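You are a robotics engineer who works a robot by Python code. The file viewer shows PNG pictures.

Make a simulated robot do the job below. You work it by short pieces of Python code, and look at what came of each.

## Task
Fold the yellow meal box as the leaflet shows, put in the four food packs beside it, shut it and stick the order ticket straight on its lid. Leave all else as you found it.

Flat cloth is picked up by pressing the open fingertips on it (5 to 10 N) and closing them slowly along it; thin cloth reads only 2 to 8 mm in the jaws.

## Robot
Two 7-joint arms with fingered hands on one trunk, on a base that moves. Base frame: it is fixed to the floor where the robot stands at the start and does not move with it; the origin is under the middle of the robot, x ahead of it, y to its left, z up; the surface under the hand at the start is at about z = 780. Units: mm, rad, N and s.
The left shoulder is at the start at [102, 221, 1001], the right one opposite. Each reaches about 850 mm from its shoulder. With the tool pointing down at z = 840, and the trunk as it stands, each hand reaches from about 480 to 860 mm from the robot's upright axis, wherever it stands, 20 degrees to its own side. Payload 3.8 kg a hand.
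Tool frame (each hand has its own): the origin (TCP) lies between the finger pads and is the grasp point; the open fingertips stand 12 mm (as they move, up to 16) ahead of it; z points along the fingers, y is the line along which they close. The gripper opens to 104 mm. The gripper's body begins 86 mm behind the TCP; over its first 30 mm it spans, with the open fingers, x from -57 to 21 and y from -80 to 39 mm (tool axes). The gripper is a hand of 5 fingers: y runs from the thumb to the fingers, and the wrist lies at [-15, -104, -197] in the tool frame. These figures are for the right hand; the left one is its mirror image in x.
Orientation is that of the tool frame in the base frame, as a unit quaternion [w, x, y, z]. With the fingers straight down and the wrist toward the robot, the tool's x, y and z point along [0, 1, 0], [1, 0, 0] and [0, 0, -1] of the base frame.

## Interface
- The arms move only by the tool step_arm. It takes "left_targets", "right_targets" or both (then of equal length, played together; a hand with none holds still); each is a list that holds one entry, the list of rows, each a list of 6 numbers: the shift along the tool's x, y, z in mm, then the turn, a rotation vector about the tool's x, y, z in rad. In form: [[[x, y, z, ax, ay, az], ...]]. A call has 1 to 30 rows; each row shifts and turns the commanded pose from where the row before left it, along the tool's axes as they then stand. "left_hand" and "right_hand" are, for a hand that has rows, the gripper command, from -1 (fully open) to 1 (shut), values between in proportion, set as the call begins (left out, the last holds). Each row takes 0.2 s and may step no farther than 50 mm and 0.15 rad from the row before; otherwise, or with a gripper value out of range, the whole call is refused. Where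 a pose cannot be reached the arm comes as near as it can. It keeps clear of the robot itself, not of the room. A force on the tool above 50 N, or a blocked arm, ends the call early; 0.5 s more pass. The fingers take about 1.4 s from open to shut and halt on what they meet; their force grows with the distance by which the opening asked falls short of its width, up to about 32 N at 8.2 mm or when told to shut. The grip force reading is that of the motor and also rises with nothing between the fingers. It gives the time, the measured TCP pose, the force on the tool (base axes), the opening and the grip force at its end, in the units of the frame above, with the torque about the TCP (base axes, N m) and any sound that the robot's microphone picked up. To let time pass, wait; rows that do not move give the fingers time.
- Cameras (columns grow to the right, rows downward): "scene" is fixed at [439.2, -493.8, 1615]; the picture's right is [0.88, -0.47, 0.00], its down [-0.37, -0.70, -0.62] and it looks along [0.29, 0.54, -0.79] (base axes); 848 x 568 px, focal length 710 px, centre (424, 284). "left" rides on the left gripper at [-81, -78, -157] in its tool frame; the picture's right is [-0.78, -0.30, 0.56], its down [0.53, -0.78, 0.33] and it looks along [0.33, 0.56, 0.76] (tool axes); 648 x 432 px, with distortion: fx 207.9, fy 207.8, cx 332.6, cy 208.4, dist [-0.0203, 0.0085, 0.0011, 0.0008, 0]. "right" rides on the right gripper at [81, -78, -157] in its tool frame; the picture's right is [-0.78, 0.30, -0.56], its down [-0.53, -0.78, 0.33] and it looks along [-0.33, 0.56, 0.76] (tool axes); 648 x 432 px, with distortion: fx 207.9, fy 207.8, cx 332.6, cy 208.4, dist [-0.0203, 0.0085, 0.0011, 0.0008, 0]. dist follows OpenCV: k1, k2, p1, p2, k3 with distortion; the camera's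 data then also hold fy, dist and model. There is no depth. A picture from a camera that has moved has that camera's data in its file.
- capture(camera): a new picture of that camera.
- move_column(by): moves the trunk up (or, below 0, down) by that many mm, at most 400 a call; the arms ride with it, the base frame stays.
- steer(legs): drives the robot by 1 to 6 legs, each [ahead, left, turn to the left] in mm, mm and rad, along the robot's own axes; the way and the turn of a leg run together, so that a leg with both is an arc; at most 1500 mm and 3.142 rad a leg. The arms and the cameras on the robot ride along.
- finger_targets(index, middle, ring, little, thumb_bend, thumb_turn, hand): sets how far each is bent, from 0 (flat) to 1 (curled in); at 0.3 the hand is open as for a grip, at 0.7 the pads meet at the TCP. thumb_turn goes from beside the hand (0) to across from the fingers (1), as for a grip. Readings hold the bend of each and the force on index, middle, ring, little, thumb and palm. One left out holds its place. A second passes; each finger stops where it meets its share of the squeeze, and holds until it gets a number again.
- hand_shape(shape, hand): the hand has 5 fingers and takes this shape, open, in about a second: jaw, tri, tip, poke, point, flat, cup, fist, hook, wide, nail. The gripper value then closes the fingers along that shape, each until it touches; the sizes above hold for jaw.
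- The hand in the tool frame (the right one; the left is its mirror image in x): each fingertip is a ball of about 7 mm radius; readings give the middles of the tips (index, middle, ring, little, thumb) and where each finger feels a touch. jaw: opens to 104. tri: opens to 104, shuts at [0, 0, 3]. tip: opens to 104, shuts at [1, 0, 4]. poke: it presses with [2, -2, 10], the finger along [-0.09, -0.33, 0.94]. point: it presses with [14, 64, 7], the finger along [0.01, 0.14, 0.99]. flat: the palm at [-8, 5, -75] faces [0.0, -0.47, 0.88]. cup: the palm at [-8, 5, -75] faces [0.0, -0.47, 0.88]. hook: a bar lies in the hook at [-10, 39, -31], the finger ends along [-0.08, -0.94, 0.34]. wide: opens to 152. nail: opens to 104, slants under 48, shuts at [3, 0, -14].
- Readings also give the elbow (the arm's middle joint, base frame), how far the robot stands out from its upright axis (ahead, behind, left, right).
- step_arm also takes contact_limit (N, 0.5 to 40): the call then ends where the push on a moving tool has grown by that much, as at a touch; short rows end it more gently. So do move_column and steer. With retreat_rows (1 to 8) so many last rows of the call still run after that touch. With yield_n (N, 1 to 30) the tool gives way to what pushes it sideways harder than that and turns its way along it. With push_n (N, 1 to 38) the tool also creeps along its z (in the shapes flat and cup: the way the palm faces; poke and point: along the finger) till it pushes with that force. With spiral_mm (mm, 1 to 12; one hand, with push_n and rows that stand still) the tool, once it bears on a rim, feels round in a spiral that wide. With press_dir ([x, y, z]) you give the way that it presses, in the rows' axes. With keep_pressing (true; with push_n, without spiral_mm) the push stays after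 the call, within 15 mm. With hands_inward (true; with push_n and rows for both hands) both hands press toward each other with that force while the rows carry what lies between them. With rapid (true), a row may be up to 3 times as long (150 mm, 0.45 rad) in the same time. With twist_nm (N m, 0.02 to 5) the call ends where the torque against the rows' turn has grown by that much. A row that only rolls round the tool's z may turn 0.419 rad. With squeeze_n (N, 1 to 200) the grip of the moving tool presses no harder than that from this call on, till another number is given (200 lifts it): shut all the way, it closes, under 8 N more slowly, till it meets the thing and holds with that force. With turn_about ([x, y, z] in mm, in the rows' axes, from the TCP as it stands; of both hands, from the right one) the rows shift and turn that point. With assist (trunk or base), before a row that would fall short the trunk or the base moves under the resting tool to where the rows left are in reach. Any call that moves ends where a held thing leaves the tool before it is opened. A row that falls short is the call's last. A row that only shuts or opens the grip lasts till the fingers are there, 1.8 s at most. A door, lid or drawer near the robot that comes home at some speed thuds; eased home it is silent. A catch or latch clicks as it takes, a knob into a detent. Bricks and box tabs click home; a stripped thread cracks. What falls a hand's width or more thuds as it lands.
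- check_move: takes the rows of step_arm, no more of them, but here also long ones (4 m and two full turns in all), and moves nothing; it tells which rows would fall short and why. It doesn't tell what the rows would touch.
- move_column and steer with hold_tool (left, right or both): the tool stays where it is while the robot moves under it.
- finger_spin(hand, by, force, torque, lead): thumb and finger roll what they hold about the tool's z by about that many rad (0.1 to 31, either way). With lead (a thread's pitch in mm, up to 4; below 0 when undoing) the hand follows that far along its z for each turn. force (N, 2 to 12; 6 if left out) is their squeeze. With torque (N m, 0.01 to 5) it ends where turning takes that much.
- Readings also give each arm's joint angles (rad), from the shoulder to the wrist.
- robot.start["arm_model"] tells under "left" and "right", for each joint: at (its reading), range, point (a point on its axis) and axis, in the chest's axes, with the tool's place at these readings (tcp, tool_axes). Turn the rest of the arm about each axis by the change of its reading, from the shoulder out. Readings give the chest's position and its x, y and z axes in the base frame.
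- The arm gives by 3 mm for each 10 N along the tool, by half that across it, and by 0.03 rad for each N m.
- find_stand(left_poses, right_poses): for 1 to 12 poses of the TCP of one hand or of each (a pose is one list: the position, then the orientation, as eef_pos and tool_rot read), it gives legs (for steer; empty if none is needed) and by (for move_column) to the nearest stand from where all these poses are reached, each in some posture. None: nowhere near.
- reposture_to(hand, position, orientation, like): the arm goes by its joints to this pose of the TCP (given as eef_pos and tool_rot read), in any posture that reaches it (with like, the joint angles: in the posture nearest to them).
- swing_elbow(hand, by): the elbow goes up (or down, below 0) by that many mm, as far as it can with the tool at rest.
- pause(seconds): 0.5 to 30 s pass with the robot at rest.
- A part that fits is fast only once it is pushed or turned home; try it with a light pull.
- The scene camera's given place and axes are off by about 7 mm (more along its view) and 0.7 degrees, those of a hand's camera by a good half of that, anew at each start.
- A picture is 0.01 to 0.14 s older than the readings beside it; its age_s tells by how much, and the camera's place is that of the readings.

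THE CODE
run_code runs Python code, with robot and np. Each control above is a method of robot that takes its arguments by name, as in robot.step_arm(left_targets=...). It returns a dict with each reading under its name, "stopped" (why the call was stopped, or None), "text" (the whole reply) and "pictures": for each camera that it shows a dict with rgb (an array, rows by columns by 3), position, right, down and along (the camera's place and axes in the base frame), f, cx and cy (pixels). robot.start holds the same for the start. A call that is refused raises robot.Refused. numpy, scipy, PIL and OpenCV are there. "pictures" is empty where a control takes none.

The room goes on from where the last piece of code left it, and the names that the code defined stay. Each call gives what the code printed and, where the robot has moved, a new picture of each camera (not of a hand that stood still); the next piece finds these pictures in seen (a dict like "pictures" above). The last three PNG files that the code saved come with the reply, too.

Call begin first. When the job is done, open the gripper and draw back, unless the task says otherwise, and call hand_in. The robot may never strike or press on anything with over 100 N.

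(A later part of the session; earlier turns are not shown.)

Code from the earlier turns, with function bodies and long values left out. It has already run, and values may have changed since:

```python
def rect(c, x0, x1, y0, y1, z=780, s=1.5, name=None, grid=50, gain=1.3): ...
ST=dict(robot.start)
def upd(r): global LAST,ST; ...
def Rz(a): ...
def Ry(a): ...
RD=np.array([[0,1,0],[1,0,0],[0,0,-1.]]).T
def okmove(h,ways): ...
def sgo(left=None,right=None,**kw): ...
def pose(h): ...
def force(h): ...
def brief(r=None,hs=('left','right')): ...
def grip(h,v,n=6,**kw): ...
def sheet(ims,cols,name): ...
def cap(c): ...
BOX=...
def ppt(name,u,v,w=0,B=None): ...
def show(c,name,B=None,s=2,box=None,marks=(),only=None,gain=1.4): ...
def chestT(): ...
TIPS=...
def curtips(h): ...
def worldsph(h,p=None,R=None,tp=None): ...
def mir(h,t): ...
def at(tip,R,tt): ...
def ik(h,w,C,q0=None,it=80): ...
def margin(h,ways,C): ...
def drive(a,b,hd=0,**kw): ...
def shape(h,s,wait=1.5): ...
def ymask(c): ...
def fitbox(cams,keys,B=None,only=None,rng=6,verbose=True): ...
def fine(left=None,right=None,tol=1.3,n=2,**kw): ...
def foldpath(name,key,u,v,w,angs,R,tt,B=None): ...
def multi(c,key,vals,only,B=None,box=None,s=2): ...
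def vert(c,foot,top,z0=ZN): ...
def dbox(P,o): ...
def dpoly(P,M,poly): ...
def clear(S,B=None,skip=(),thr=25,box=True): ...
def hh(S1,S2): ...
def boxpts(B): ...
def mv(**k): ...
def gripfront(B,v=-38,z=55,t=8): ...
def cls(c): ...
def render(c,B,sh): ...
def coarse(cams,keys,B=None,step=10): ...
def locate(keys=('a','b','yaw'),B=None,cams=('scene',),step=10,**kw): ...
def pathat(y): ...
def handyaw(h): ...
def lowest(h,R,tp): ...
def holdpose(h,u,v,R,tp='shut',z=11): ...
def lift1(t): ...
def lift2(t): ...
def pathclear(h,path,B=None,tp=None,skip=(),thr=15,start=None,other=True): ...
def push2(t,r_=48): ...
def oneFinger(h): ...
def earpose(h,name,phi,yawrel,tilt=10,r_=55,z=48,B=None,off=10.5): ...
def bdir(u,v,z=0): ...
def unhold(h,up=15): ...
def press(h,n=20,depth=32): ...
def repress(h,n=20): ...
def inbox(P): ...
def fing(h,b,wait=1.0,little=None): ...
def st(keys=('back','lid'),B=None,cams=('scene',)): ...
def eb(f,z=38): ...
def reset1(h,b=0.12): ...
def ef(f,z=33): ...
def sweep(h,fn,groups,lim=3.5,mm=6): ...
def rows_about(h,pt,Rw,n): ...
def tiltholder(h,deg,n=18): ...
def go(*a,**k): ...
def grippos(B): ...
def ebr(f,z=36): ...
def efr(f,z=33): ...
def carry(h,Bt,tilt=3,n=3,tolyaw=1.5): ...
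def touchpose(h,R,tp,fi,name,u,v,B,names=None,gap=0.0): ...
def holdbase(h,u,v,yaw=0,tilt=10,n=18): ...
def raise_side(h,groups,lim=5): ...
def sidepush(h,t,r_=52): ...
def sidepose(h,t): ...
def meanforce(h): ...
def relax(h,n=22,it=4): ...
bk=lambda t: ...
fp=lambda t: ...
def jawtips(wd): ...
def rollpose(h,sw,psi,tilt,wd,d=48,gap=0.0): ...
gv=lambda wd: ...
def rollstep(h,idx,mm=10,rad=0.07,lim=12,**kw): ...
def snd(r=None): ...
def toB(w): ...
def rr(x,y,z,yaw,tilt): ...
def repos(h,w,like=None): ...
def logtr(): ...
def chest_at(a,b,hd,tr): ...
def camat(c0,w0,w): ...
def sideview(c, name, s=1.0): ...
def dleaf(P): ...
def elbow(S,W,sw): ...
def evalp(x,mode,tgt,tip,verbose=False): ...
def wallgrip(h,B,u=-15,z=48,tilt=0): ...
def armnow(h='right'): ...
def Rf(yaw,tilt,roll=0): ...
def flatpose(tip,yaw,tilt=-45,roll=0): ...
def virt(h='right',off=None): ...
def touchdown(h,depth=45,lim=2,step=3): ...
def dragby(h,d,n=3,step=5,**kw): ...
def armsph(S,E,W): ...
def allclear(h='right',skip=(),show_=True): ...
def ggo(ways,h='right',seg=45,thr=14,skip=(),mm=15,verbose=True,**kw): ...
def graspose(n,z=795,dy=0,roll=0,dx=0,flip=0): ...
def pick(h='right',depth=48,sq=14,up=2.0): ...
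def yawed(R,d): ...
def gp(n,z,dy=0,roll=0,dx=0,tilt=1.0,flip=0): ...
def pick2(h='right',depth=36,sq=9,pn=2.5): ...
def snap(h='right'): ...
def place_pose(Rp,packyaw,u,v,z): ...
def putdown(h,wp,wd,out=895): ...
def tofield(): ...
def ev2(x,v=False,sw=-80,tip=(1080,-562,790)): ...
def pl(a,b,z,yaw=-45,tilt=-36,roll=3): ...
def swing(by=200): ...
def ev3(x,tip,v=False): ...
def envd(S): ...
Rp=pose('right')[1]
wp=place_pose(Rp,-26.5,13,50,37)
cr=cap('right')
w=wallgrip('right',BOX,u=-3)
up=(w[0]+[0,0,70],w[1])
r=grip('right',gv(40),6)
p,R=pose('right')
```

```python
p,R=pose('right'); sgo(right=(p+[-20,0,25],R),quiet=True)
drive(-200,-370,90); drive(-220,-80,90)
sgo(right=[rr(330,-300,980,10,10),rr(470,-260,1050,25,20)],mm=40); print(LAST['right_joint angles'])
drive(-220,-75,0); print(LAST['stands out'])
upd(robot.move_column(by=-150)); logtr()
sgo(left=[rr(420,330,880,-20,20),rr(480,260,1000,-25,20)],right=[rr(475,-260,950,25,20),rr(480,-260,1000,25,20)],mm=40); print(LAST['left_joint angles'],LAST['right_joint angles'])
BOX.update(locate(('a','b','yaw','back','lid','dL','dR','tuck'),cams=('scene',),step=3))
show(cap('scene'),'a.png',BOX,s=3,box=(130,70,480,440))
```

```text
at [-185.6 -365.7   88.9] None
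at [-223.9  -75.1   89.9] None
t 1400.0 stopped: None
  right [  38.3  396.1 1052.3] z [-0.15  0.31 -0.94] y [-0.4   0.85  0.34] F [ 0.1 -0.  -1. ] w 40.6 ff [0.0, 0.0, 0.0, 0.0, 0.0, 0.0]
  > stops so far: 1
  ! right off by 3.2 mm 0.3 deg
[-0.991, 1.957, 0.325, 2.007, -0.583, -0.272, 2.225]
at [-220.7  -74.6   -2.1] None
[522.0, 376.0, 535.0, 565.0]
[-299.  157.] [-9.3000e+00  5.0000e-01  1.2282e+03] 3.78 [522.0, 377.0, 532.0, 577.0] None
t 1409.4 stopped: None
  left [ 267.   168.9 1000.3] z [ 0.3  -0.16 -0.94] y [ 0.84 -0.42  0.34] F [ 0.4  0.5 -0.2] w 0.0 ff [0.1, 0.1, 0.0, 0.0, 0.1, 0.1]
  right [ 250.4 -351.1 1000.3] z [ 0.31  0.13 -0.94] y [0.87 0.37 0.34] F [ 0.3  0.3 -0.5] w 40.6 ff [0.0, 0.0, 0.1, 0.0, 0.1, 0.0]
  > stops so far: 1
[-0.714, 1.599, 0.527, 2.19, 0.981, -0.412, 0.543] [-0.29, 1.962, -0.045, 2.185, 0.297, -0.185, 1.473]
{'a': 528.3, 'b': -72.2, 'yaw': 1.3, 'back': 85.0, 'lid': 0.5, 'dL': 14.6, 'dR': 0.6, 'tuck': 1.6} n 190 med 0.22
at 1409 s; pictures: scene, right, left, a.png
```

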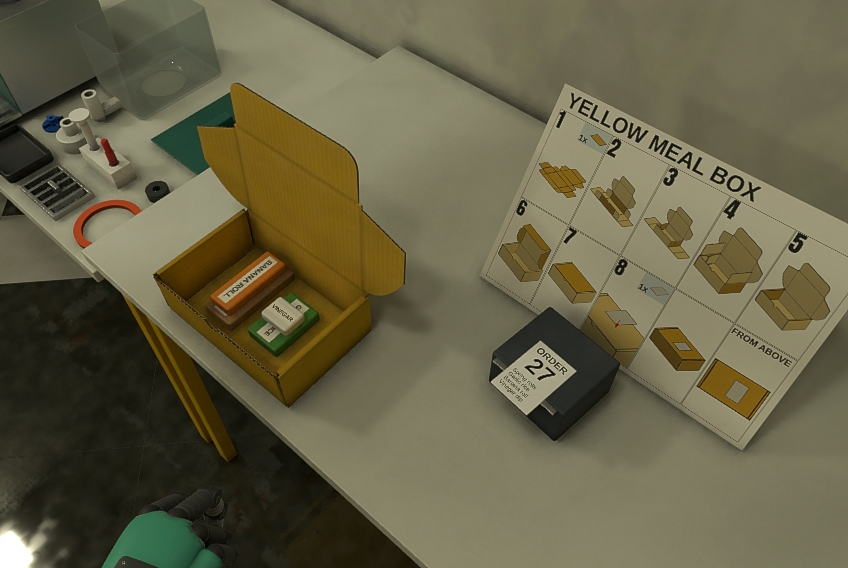

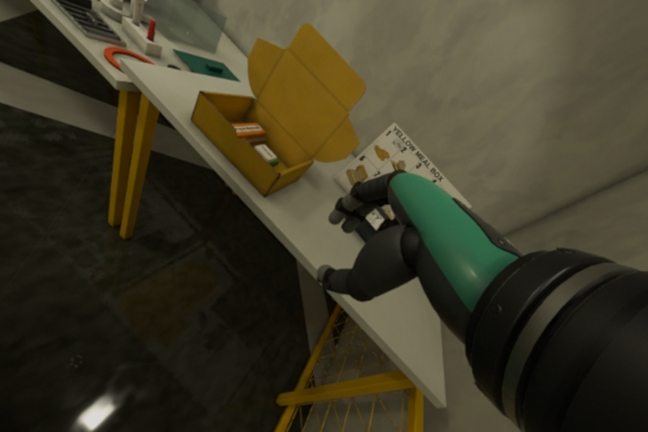

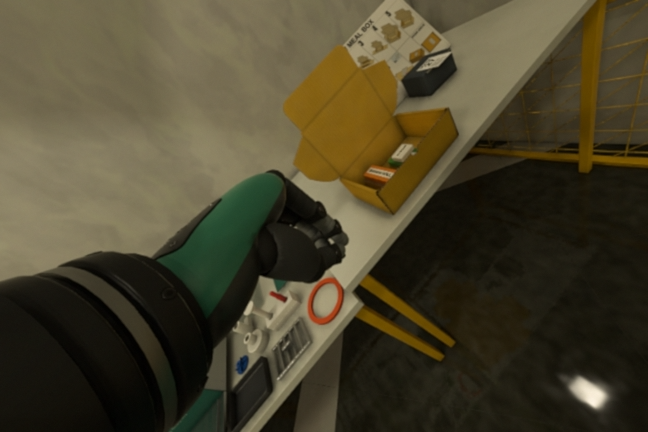

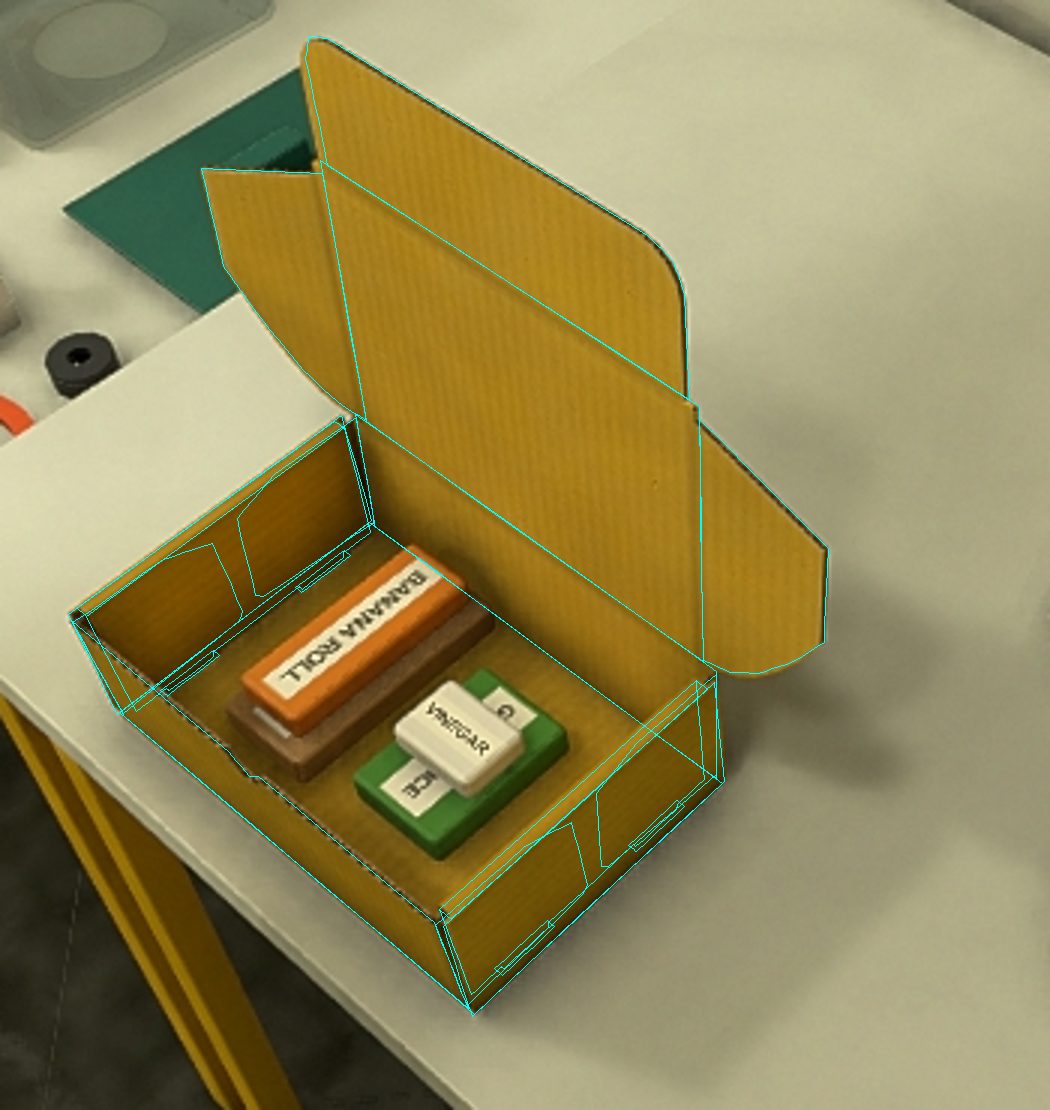

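```python
show(cap('left'),'a.png',False,s=7,box=(330,80,480,220),gain=1.8)
def holdlid(h,v=0,dz=16,tilt=None):
    t=(BOX['back']+BOX['lid']-90) if tilt is None else tilt
    return (ppt('tuck',311+dz,v,0.5),Rz(BOX['yaw'])@Ry(-t)@RD)
def dustpose(h,phi,yaw=50,tilt=22,al=100,dep=55,gap=0,B=None):
    s=1 if h=='left' else -1; n='dL' if s>0 else 'dR'; B=dict(B or BOX,**{n:phi})
    R=Rz(B['yaw']-s*yaw)@Ry(-tilt)@RD
    return at(ppt(n,157+al,s*(112+dep),-9.5-gap,B),R,mir(h,TIPS['point'][0])),B
TIPS['pin']=jawtips(3)
for h,o in (('left','right'),('right','left')):
    s=1 if h=='left' else -1
    wh=holdlid(o,-s*5); Sh=worldsph(o,*wh,'pin')
    for yaw,tilt in ((50,22),(65,30),(80,35)):
        print(h,yaw,tilt); W=[]
        for phi in (0,30,60,90,122):
            w,B=dustpose(h,phi,yaw,tilt); W.append(w); S=worldsph(h,*w,'point'); print('   ',phi,clear(S,B,thr=22),hh(S,Sh))
        print('   ',[(a,tr,round(margin(h,W,chest_at(a,-72,0,tr)),2),round(margin(o,[wh,(wh[0]+[0,0,85],wh[1])],chest_at(a,-72,0,tr)),2)) for a in (40,100,150) for tr in (260,340)])
    break
```

```text
left 50 22
    0 {'dL': -7} 165
    30 {'dL': -2} 164
    60 {'dL': 0} 155
    90 {'dL': 0} 136
    122 {'dL': 1} 109
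    [(40, 260, np.float64(0.49), np.float64(0.36)), (40, 340, np.float64(0.69), np.float64(0.41)), (100, 260, np.float64(0.27), np.float64(0.34)), (100, 340, np.float64(0.47), np.float64(0.36)), (150, 260, np.float64(0.1), np.float64(0.33)), (150, 340, np.float64(0.31), np.float64(0.34))]
left 65 30
    0 {'dL': -6} 165
    30 {'dL': 0} 164
    60 {'dL': 0} 155
    90 {'dL': 0} 136
    122 {'dL': 1} 110
    [(40, 260, np.float64(0.75), np.float64(0.36)), (40, 340, np.float64(0.46), np.float64(0.41)), (100, 260, np.float64(0.52), np.float64(0.34)), (100, 340, np.float64(0.75), np.float64(0.36)), (150, 260, np.float64(0.35), np.float64(0.33)), (150, 340, np.float64(0.57), np.float64(0.34))]
left 80 35
    0 {'dL': -2} 165
    30 {'dL': 0} 164
    60 {'dL': 1} 155
    90 {'dL': 0} 136
    122 {'dL': 0} 110
    [(40, 260, np.float64(0.25), np.float64(0.36)), (40, 340, np.float64(-0.05), np.float64(0.41)), (100, 260, np.float64(0.57), np.float64(0.34)), (100, 340, np.float64(0.32), np.float64(0.36)), (150, 260, np.float64(0.6), np.float64(0.33)), (150, 340, np.float64(0.6), np.float64(0.34))]
at 1409 s; pictures: a.png
```

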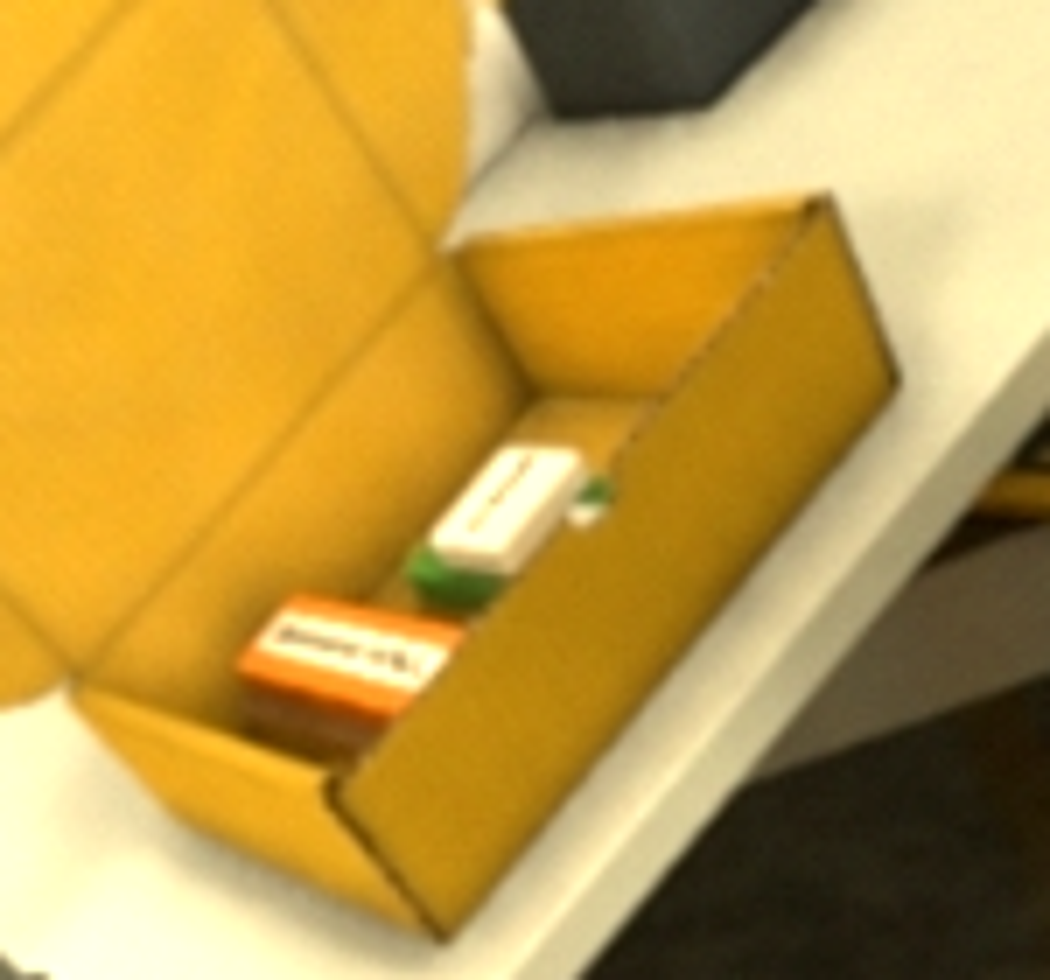

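```python
BOX.update(a=529,tuck=0.5)
shape('left','point',0.5)
sgo(left=rr(510,300,1090,-45,25),right=rr(510,-230,1130,20,10),mm=40,quiet=True)
drive(75,-72,0)
wh=holdlid('right',35,dz=31); up=(wh[0]+[0,0,75],wh[1])
w0,B0=dustpose('left',12,68,30,gap=16); w1=(w0[0]+[10,40,70],w0[1])
print(pathclear('right',[up,wh],thr=30),pathclear('left',[w1,w0],thr=30))
sgo(right=up,left=w1,mm=30); fine(right=up); print(np.round(curtips('left'),1))
show(cap('right'),'a.png',BOX,s=2,only=['tuck','lid'],marks=[(wh[0],3,(255,0,0))])
```

```text
at [ 69.7 -73.7   0. ] None
{'tuck': -2, 'lid': 29} {'dL': 16}
Traceback (most recent call last):
  File "code171", line 8, in <module>
    sgo(right=up,left=w1,mm=30); fine(right=up); print(np.round(curtips('left'),1))
    ~~~^^^^^^^^^^^^^^^^^^^^^^^^
  File "code8", line 8, in sgo
    if m and not str(m).lower().startswith(('no','none')): raise RuntimeError(h+': '+str(m))
                                                           ^^^^^^^^^^^^^^^^^^^^^^^^^^^^^^^^^
RuntimeError: left: row 1 (row 1: joint 1, 5 at its end (1 is at the shoulder); short by 50.0 mm and 0.175 rad; another posture of the arm reaches the last pose; with assist the robot looks for a place from which the rows are in reach)
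at 1417 s; pictures: scene, right, left
```

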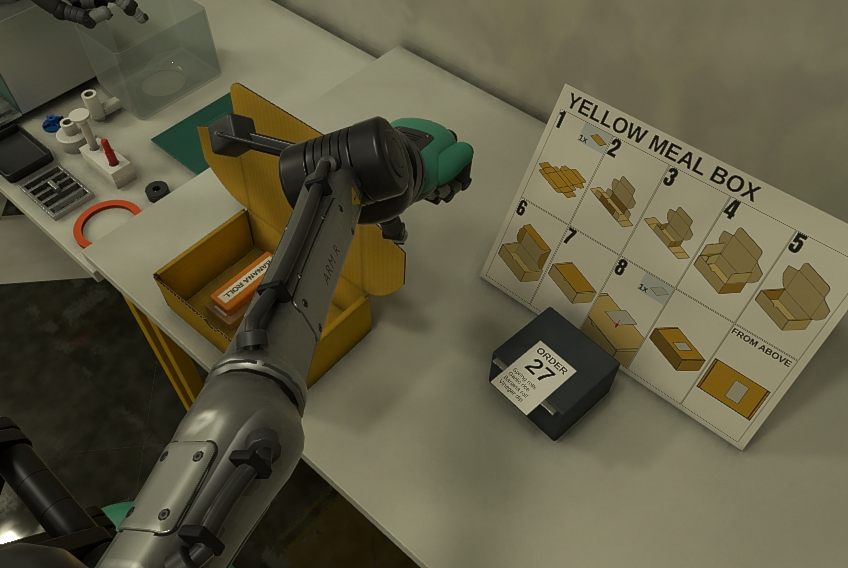

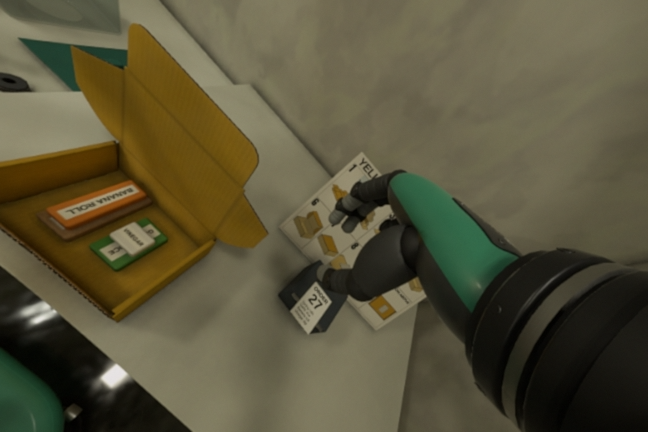

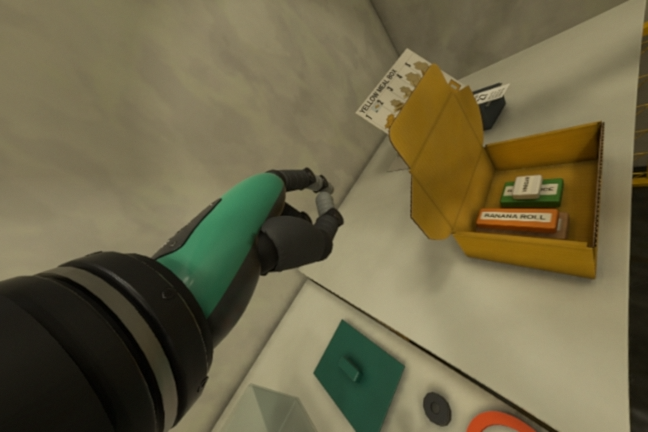

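```python
print(ST['left_joint angles'],np.round(armnow('left')[1]),ST['right_joint angles'],np.round(armnow('right')[1]))
print(np.round(ik('left',w0,chestT())[0],2), np.round(ik('left',pose('left'),chestT())[0],2), np.round(ik('right',wh,chestT())[0],2))
```

```text
[-0.6, 1.651, 0.623, 1.854, 2.36, -0.609, -0.871] [ 143.  437. 1242.] [-0.265, 2.164, 0.37, 2.056, 1.66, -0.538, 0.543] [ 178. -531. 1379.]
[ 0.55  0.65 -0.22  1.28  1.78 -1.25 -1.29] [ 0.36  0.84  0.17  1.85  1.53 -1.26 -0.56] [ 1.38  0.2  -1.17  1.44  0.76 -1.59  1.03]
at 1417 s; pictures: none, as the robot has not moved
```

```python
for h in('left','right'):
    for i in range(2):
        r=upd(robot.swing_elbow(hand=h,by=-130)); print(h,ST[h+'_joint angles'],np.round(armnow(h)[1]),np.round(pose(h)[0]))
print(okmove('left',[w1,w0]+[dustpose('left',p_,68,30)[0] for p_ in(30,60,90,122)]),okmove('right',[up,wh]))
```

```text
left [-0.6, 1.648, 0.635, 1.855, 2.351, -0.614, -0.86] [ 143.  438. 1240.] [ 579.  222. 1091.]
left [-0.599, 1.641, 0.651, 1.859, 2.332, -0.63, -0.838] [ 144.  438. 1234.] [ 579.  223. 1087.]
right [-1.065, 1.848, 1.37, 2.056, 1.401, -0.96, 0.51] [ 201. -567. 1257.] [ 579. -303. 1130.]
right [-1.065, 1.847, 1.367, 2.056, 1.403, -0.96, 0.508] [ 201. -567. 1257.] [ 580. -305. 1131.]
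row 1, 2, 3, 4, 5, 6 (row 1: joint 1, 5 at its end (1 is at the shoulder); short by 48.0 mm and 0.157 rad; another posture of the arm reaches the last pose; with assist the robot looks for a place from which the rows are in reach) row 1, 2 (row 1: joint 1, 2 at its end (1 is at the shoulder); short by 86.0 mm and 0.122 rad; another posture of the arm reaches the last pose; with assist the robot looks for a place from which the rows are in reach)
at 1422 s; pictures: scene
```

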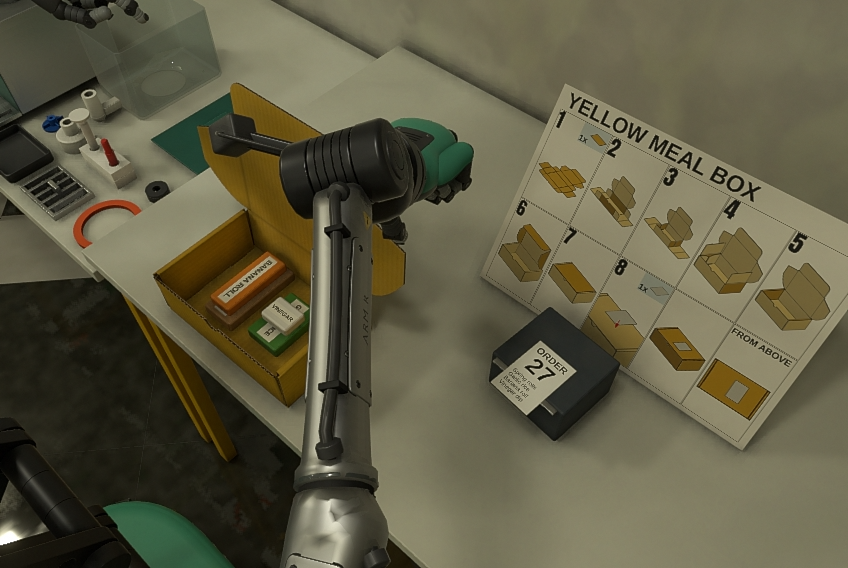

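```python
drive(-280,-60,0)
for h,w in(('right',rr(560,-230,1110,15,10)),('left',rr(540,290,1080,-45,25))):
    q=ik(h,w,chestT())[0]; print(np.round(q,2)); repos(h,w,like=q)
drive(60,-72,0); print(ST['left_joint angles'],ST['right_joint angles'])
print(okmove('left',[w1,w0]+[dustpose('left',p_,68,30)[0] for p_ in(30,60,90,122)]),okmove('right',[up,wh]))
print(pathclear('right',[up,wh],thr=30),pathclear('left',[w1,w0],thr=30))
```

```text
at [-263.9  -59.2   -0.4] None
[ 0.94  0.87 -0.48  1.9   0.95 -1.41  0.36]
t 1428.8 stopped: None
  right [ 295.3 -292.9 1109.4] z [ 0.17  0.04 -0.98] y [0.95 0.25 0.17] F [0.1 0.3 0.3] w 40.6 ff [0.1, 0.0, 0.1, 0.1, 0.0, 0.1]
  > stops so far: 1
[0.934, 0.853, -0.457, 1.897, 0.939, -1.419, 0.346]
[ 0.5   0.86  0.02  1.76  1.53 -1.21 -0.57]
t 1431.4 stopped: None
  left [ 276.8  226.4 1080. ] z [ 0.29 -0.3  -0.91] y [ 0.64 -0.64  0.42] F [-0.7 -0.1 -0.1] w 96.1 ff [0.0, 0.0, 0.1, 0.0, 0.0, 0.0]
  > stops so far: 1
[0.592, 1.183, -0.298, 1.751, 1.829, -0.92, -0.607]
at [ 53.  -67.3  -0.3] None
[0.592, 1.182, -0.298, 1.749, 1.831, -0.92, -0.609] [0.935, 0.859, -0.461, 1.899, 0.944, -1.414, 0.349]
None None
{'tuck': -2, 'lid': 29} {'dL': 16}
at 1435 s; pictures: scene, right, left
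```

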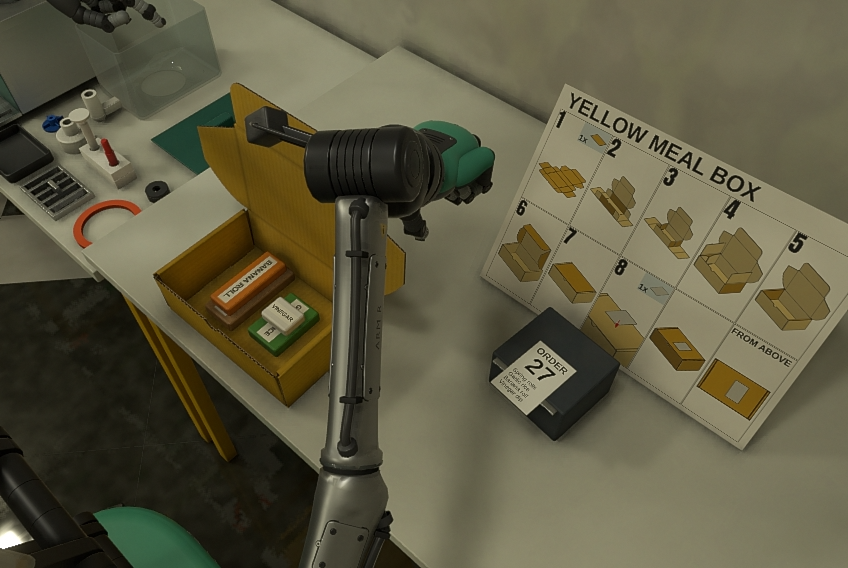

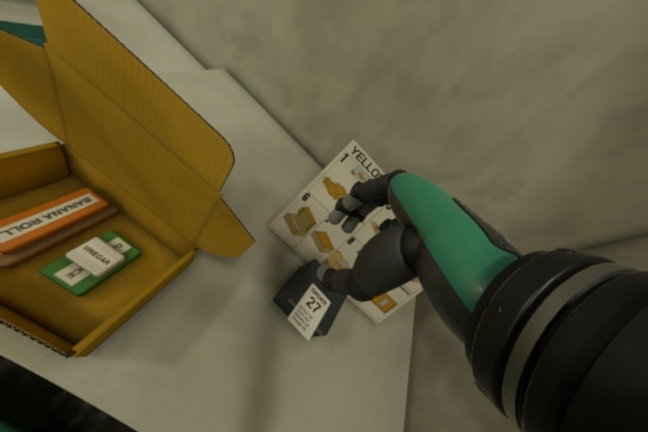

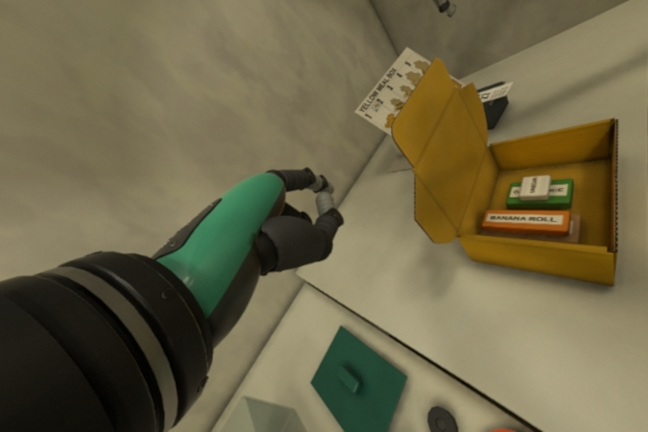

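```python
shape('right','jaw',0.5); grip('right',gv(34),5,squeeze_n=12)
wh=holdlid('right',35,dz=17); up=(wh[0]+[0,0,88],wh[1])
print(pathclear('right',[up,wh],thr=30))
sgo(right=up,left=w1,mm=30,quiet=True); fine(right=up)
sgo(right=wh,mm=10,contact_limit=3); fine(right=wh)
r=grip('right',1,8,squeeze_n=12); brief(r,('right',))
sgo(left=w0,mm=15); fine(left=w0); print(np.round(curtips('left'),1))
B=locate(('a','b','yaw','back','lid','dL'),cams=('scene',),step=3)
show(cap('left'),'a.png',B,s=2,only=['tuck','lid','dL','base'])
```

```text
{'tuck': 11, 'lid': 18}
t 1446.3 stopped: None
  right [ 626.7  -34.6 1027.4] z [-0.08 -0.   -1.  ] y [ 1.    0.02 -0.08] F [-0.1 -0.8 -0.2] w 33.4 ff [0.1, 0.0, 0.1, 0.0, 0.0, 0.0]
  > stops so far: 1
t 1450.3 stopped: None
  right [ 628.3  -37.  1029.1] z [-0.09 -0.01 -1.  ] y [ 1.    0.03 -0.09] F [-0.5 -0.3  0.4] w 0.0 ff [4.6, 2.9, 2.9, 2.0, 12.7, 0.0]
  > stops so far: 1
t 1452.0 stopped: None
  left [624.7 156.3 924.5] z [ 0.2  -0.46 -0.86] y [ 0.34 -0.8   0.5 ] F [-0.3  0.4  0.7] w 96.1 ff [0.0, 0.0, 0.1, 0.1, 0.0, 0.0]
  > stops so far: 1
[[ 14.1  62.   -0.5]
 [-10.   -6.8 -56.7]
 [-25.1 -10.5 -62.1]
 [-37.5  -9.9 -67.7]
 [ 17.7  31.  -26.6]]
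{'a': 528.2, 'b': -71.8, 'yaw': 0.6, 'back': 83.1, 'lid': 3.0, 'dL': 0.8} n 130 med 0.3
at 1453 s; pictures: scene, right, left, a.png
```

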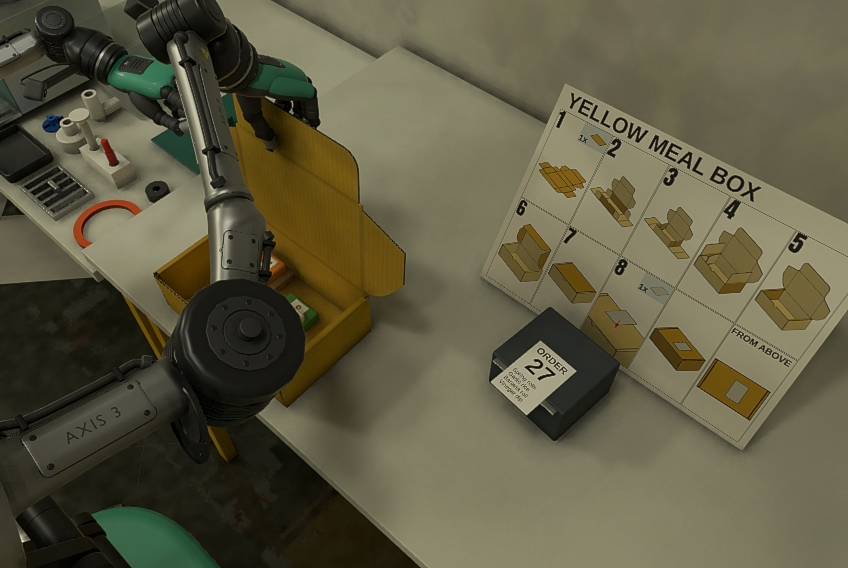

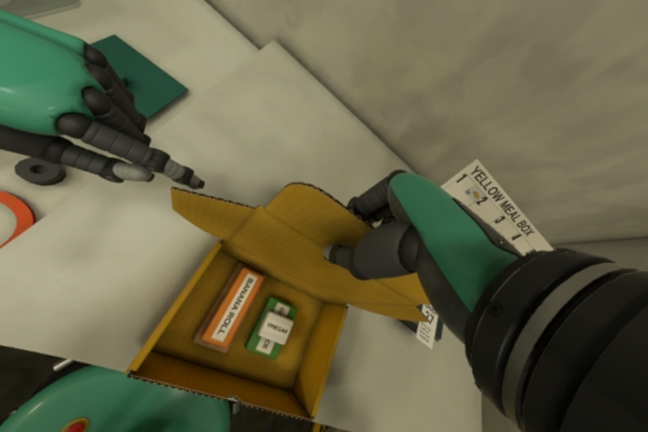

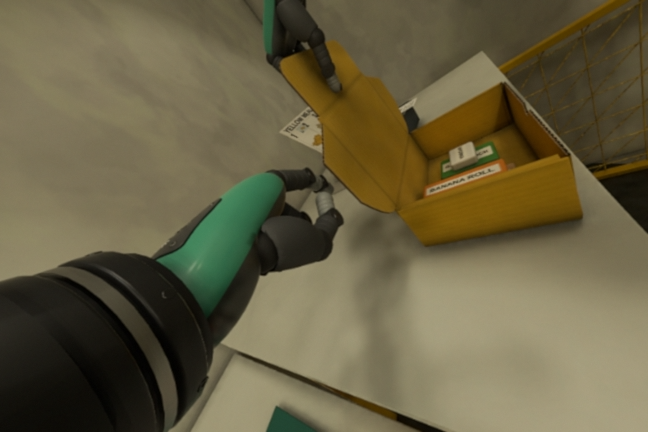

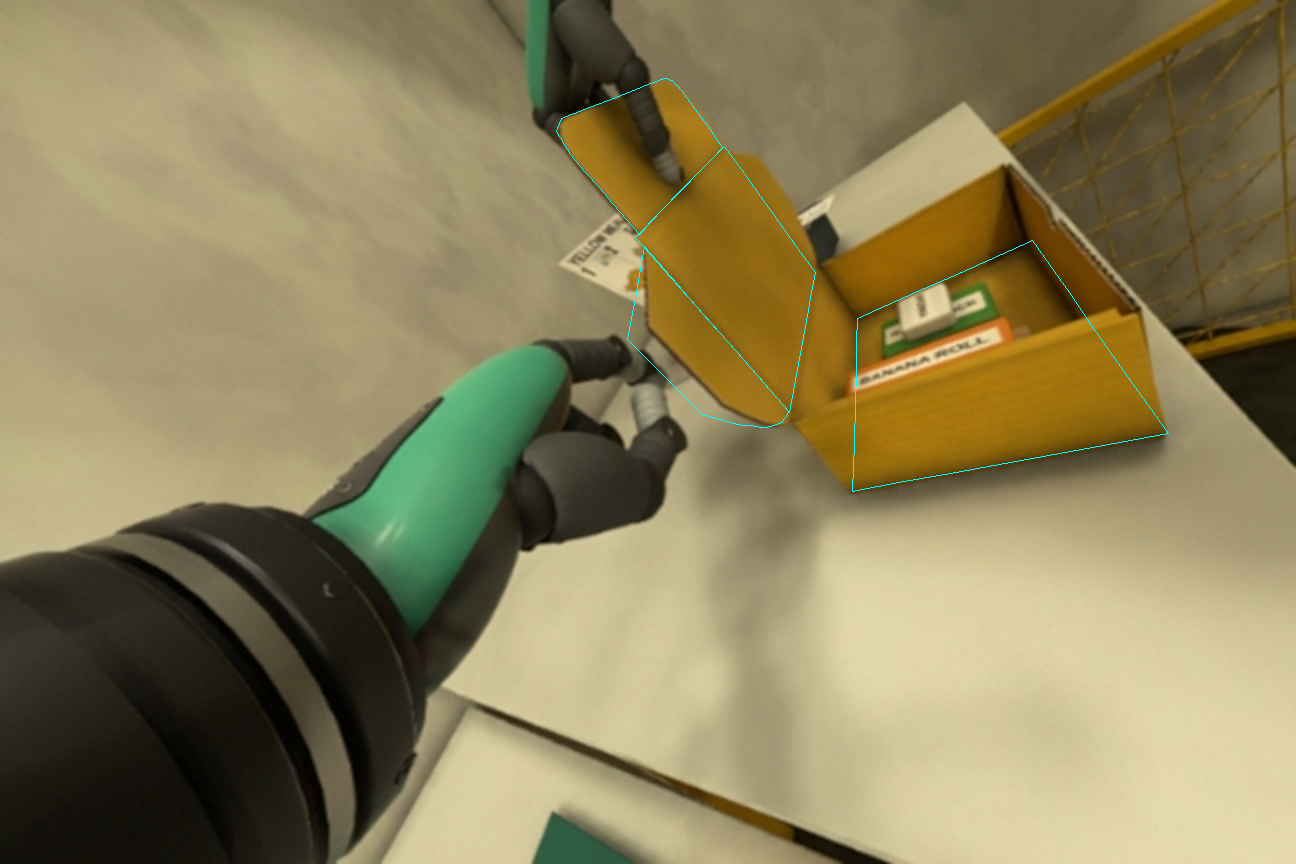

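```python
upd(robot.step_arm(right_targets=[[[0,0,1.5,0,0,0]]*2+[[0]*6]*2])); print(np.round(force('right'),1))
def dsweep(h,phis,**kw):
    o='right' if h=='left' else 'left'
    r=sgo(**{h:[dustpose(h,p_,68,30,dep=54)[0] for p_ in phis]},mm=6,contact_limit=7,**kw); print('  holder',np.round(force(o),1))
dsweep('left',[15,30,45,60]); ims=[multi(cap('right'),'dL',[50,60,70],['dL','sL'],box=(100,130,330,330),s=2.6)]
dsweep('left',[75,90]); ims.append(multi(cap('right'),'dL',[80,90,100],['dL','sL'],box=(100,130,330,330),s=2.6)); sheet(ims,2,'a.png')
```

```text
[ 0.5 -2.   6.4]
t 1456.9 stopped: None
  left [567.1 133.4 928.1] z [ 0.2  -0.46 -0.87] y [ 0.35 -0.8   0.5 ] F [1.8 2.5 0.5] w 0.2 ff [2.2, 0.0, 0.0, 0.0, 0.0, 0.0]
  > stops so far: 1
  holder [-0.7 -2.   5. ]
t 1458.5 stopped: None
  left [558.1 105.  931. ] z [ 0.2  -0.46 -0.87] y [ 0.34 -0.79  0.5 ] F [1.5 1.5 0. ] w 95.9 ff [1.8, 0.1, 0.0, 0.1, 0.0, 0.0]
  > stops so far: 1
  holder [-0.8 -2.4  5.6]
at 1459 s; pictures: scene, left, a.png
```

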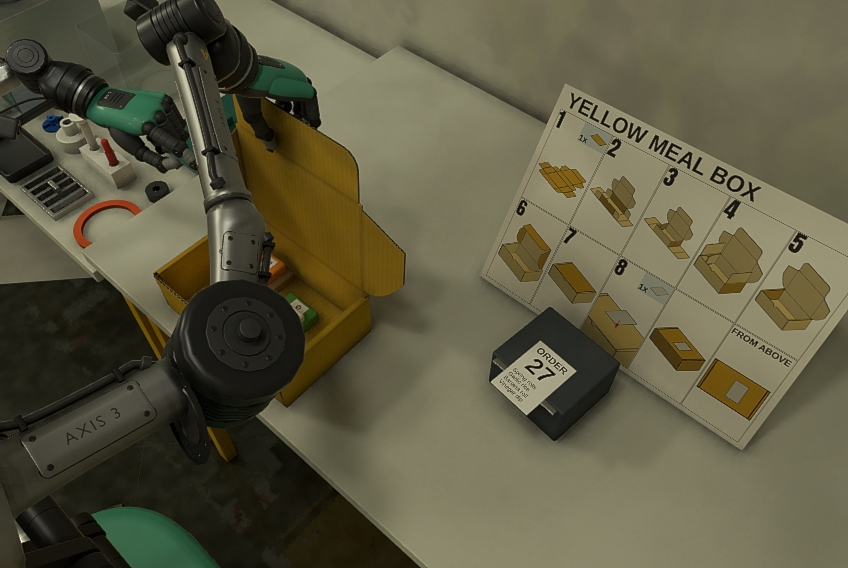

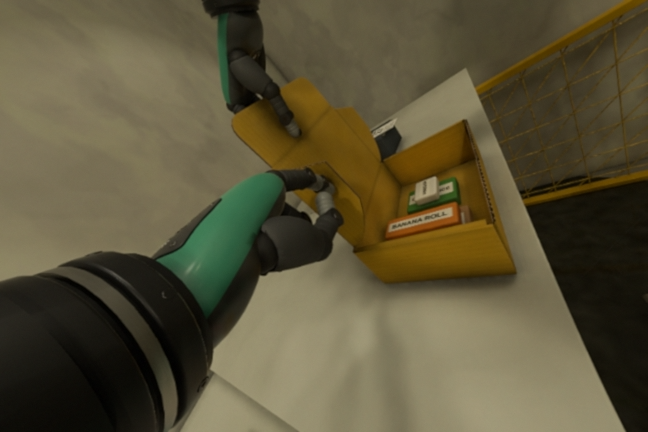

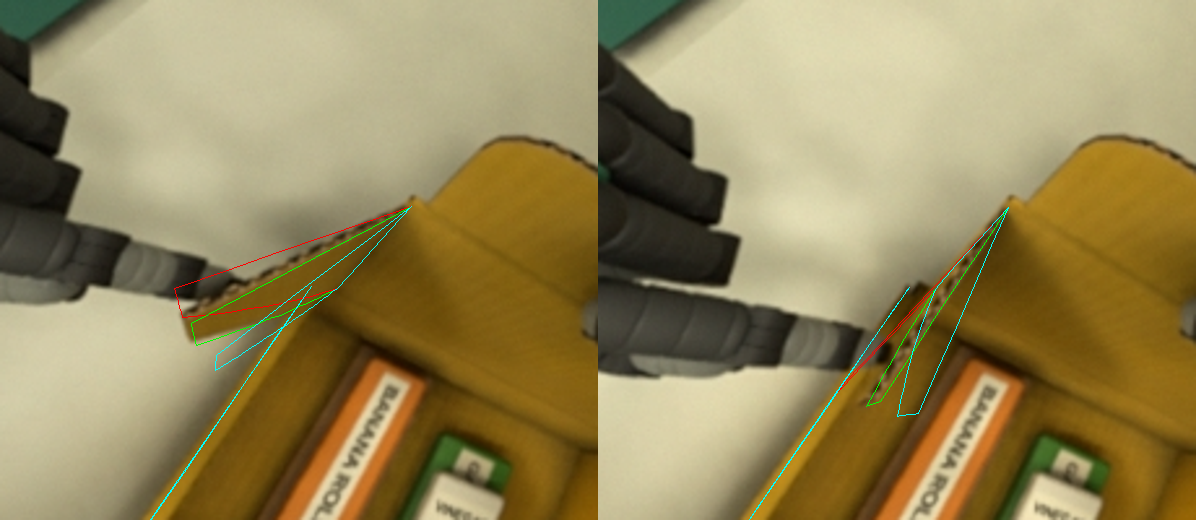

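```python
dsweep('left',[105,114,122]); ims=[multi(cap('right'),'dL',[112,122,132],['dL'],box=(150,150,330,330),s=3.3)]
sgo(left=[dustpose('left',p_,68,30,dep=54)[0] for p_ in(105,90,75,62)],mm=8); upd(robot.pause(seconds=0.8))
ims.append(multi(cap('right'),'dL',[70,80,90],['dL'],box=(150,150,330,330),s=3.3)); sheet(ims,2,'a.png')
```

```text
t 1460.4 stopped: None
  left [559.   78.4 932.3] z [ 0.2  -0.46 -0.87] y [ 0.34 -0.8   0.5 ] F [-0.5  1.5 -0.4] w 0.0 ff [1.9, 0.1, 0.1, 0.1, 0.0, 0.1]
  > stops so far: 1
  ! left off by 3.2 mm 0.1 deg
  holder [ 0.8 -2.2  5.5]
t 1462.5 stopped: None
  left [567.4 129.3 928. ] z [ 0.2  -0.46 -0.87] y [ 0.34 -0.8   0.5 ] F [0.  0.1 0.4] w 0.0 ff [0.0, 0.1, 0.1, 0.0, 0.1, 0.1]
  > stops so far: 1
at 1463 s; pictures: scene, left, a.png
```

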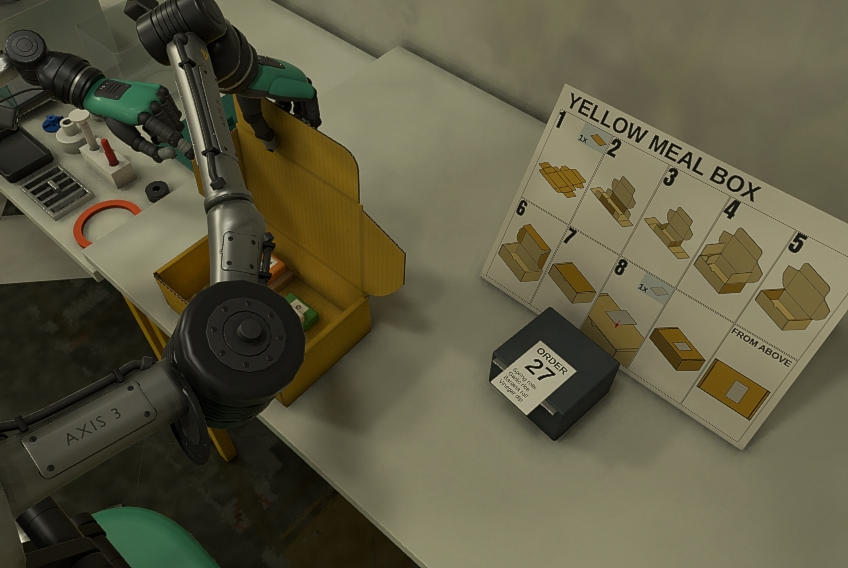

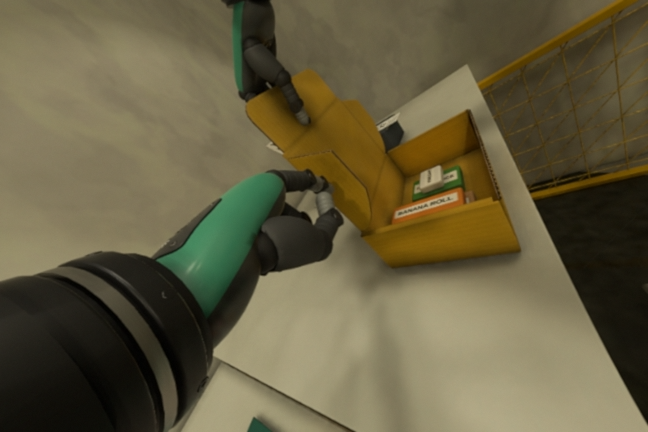

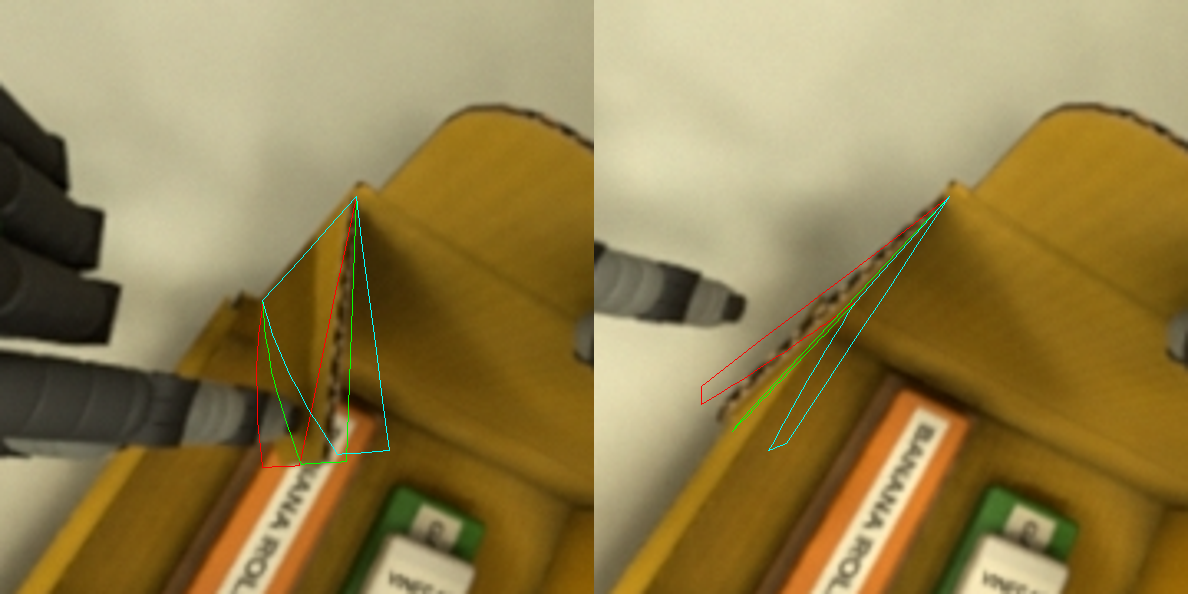

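```python
dsweep('left',[80,100,115,122,129]); ims=[multi(cap('right'),'dL',[112,122,132],['dL'],box=(150,150,330,330),s=3.3)]
sgo(left=[dustpose('left',p_,68,30,dep=54)[0] for p_ in(112,95,80,64)],mm=8); upd(robot.pause(seconds=0.8))
ims.append(multi(cap('right'),'dL',[70,80,90],['dL'],box=(150,150,330,330),s=3.3)); sheet(ims,2,'a.png')
BOX['dL']=82
p,R=pose('left'); sgo(left=[(p+[0,45,10],R),(p+[-10,70,130],R)],mm=25,quiet=True)
grip('right',gv(34),6); p,R=pose('right'); sgo(right=[(p+[7,0,100],R),(p+[0,-220,110],Rf(30,15))],mm=25,quiet=True)
BOX.update(locate(('a','b','yaw','back','lid','dL','tuck'),cams=('scene',),step=3))
print(ST['left_joint angles'],ST['right_joint angles'])
```

```text
t 1466.6 stopped: None
  left [562.8  72.8 931.4] z [ 0.19 -0.47 -0.86] y [ 0.34 -0.79  0.51] F [-0.   2.8 -1.4] w 0.0 ff [2.0, 0.0, 0.1, 0.1, 0.1, 0.1]
  > stops so far: 1
  holder [ 0.1 -2.9  5.5]
t 1468.8 stopped: None
  left [567.3 129.1 930.7] z [ 0.2  -0.46 -0.87] y [ 0.34 -0.8   0.5 ] F [ 0.4  0.4 -0.1] w 96.1 ff [0.1, 0.0, 0.0, 0.0, 0.0, 0.0]
  > stops so far: 1
  ! right off by 5.2 mm 0.7 deg
{'a': 528.2, 'b': -71.5, 'yaw': 0.8, 'back': 86.1, 'lid': -1.4, 'dL': 85.8, 'tuck': 4.1} n 135 med 0.21
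[0.534, 1.061, -0.236, 1.609, 2.096, -1.196, -1.061] [1.117, 0.897, -0.681, 1.81, 1.176, -1.187, 0.171]
at 1478 s; pictures: scene, right, left, a.png
```

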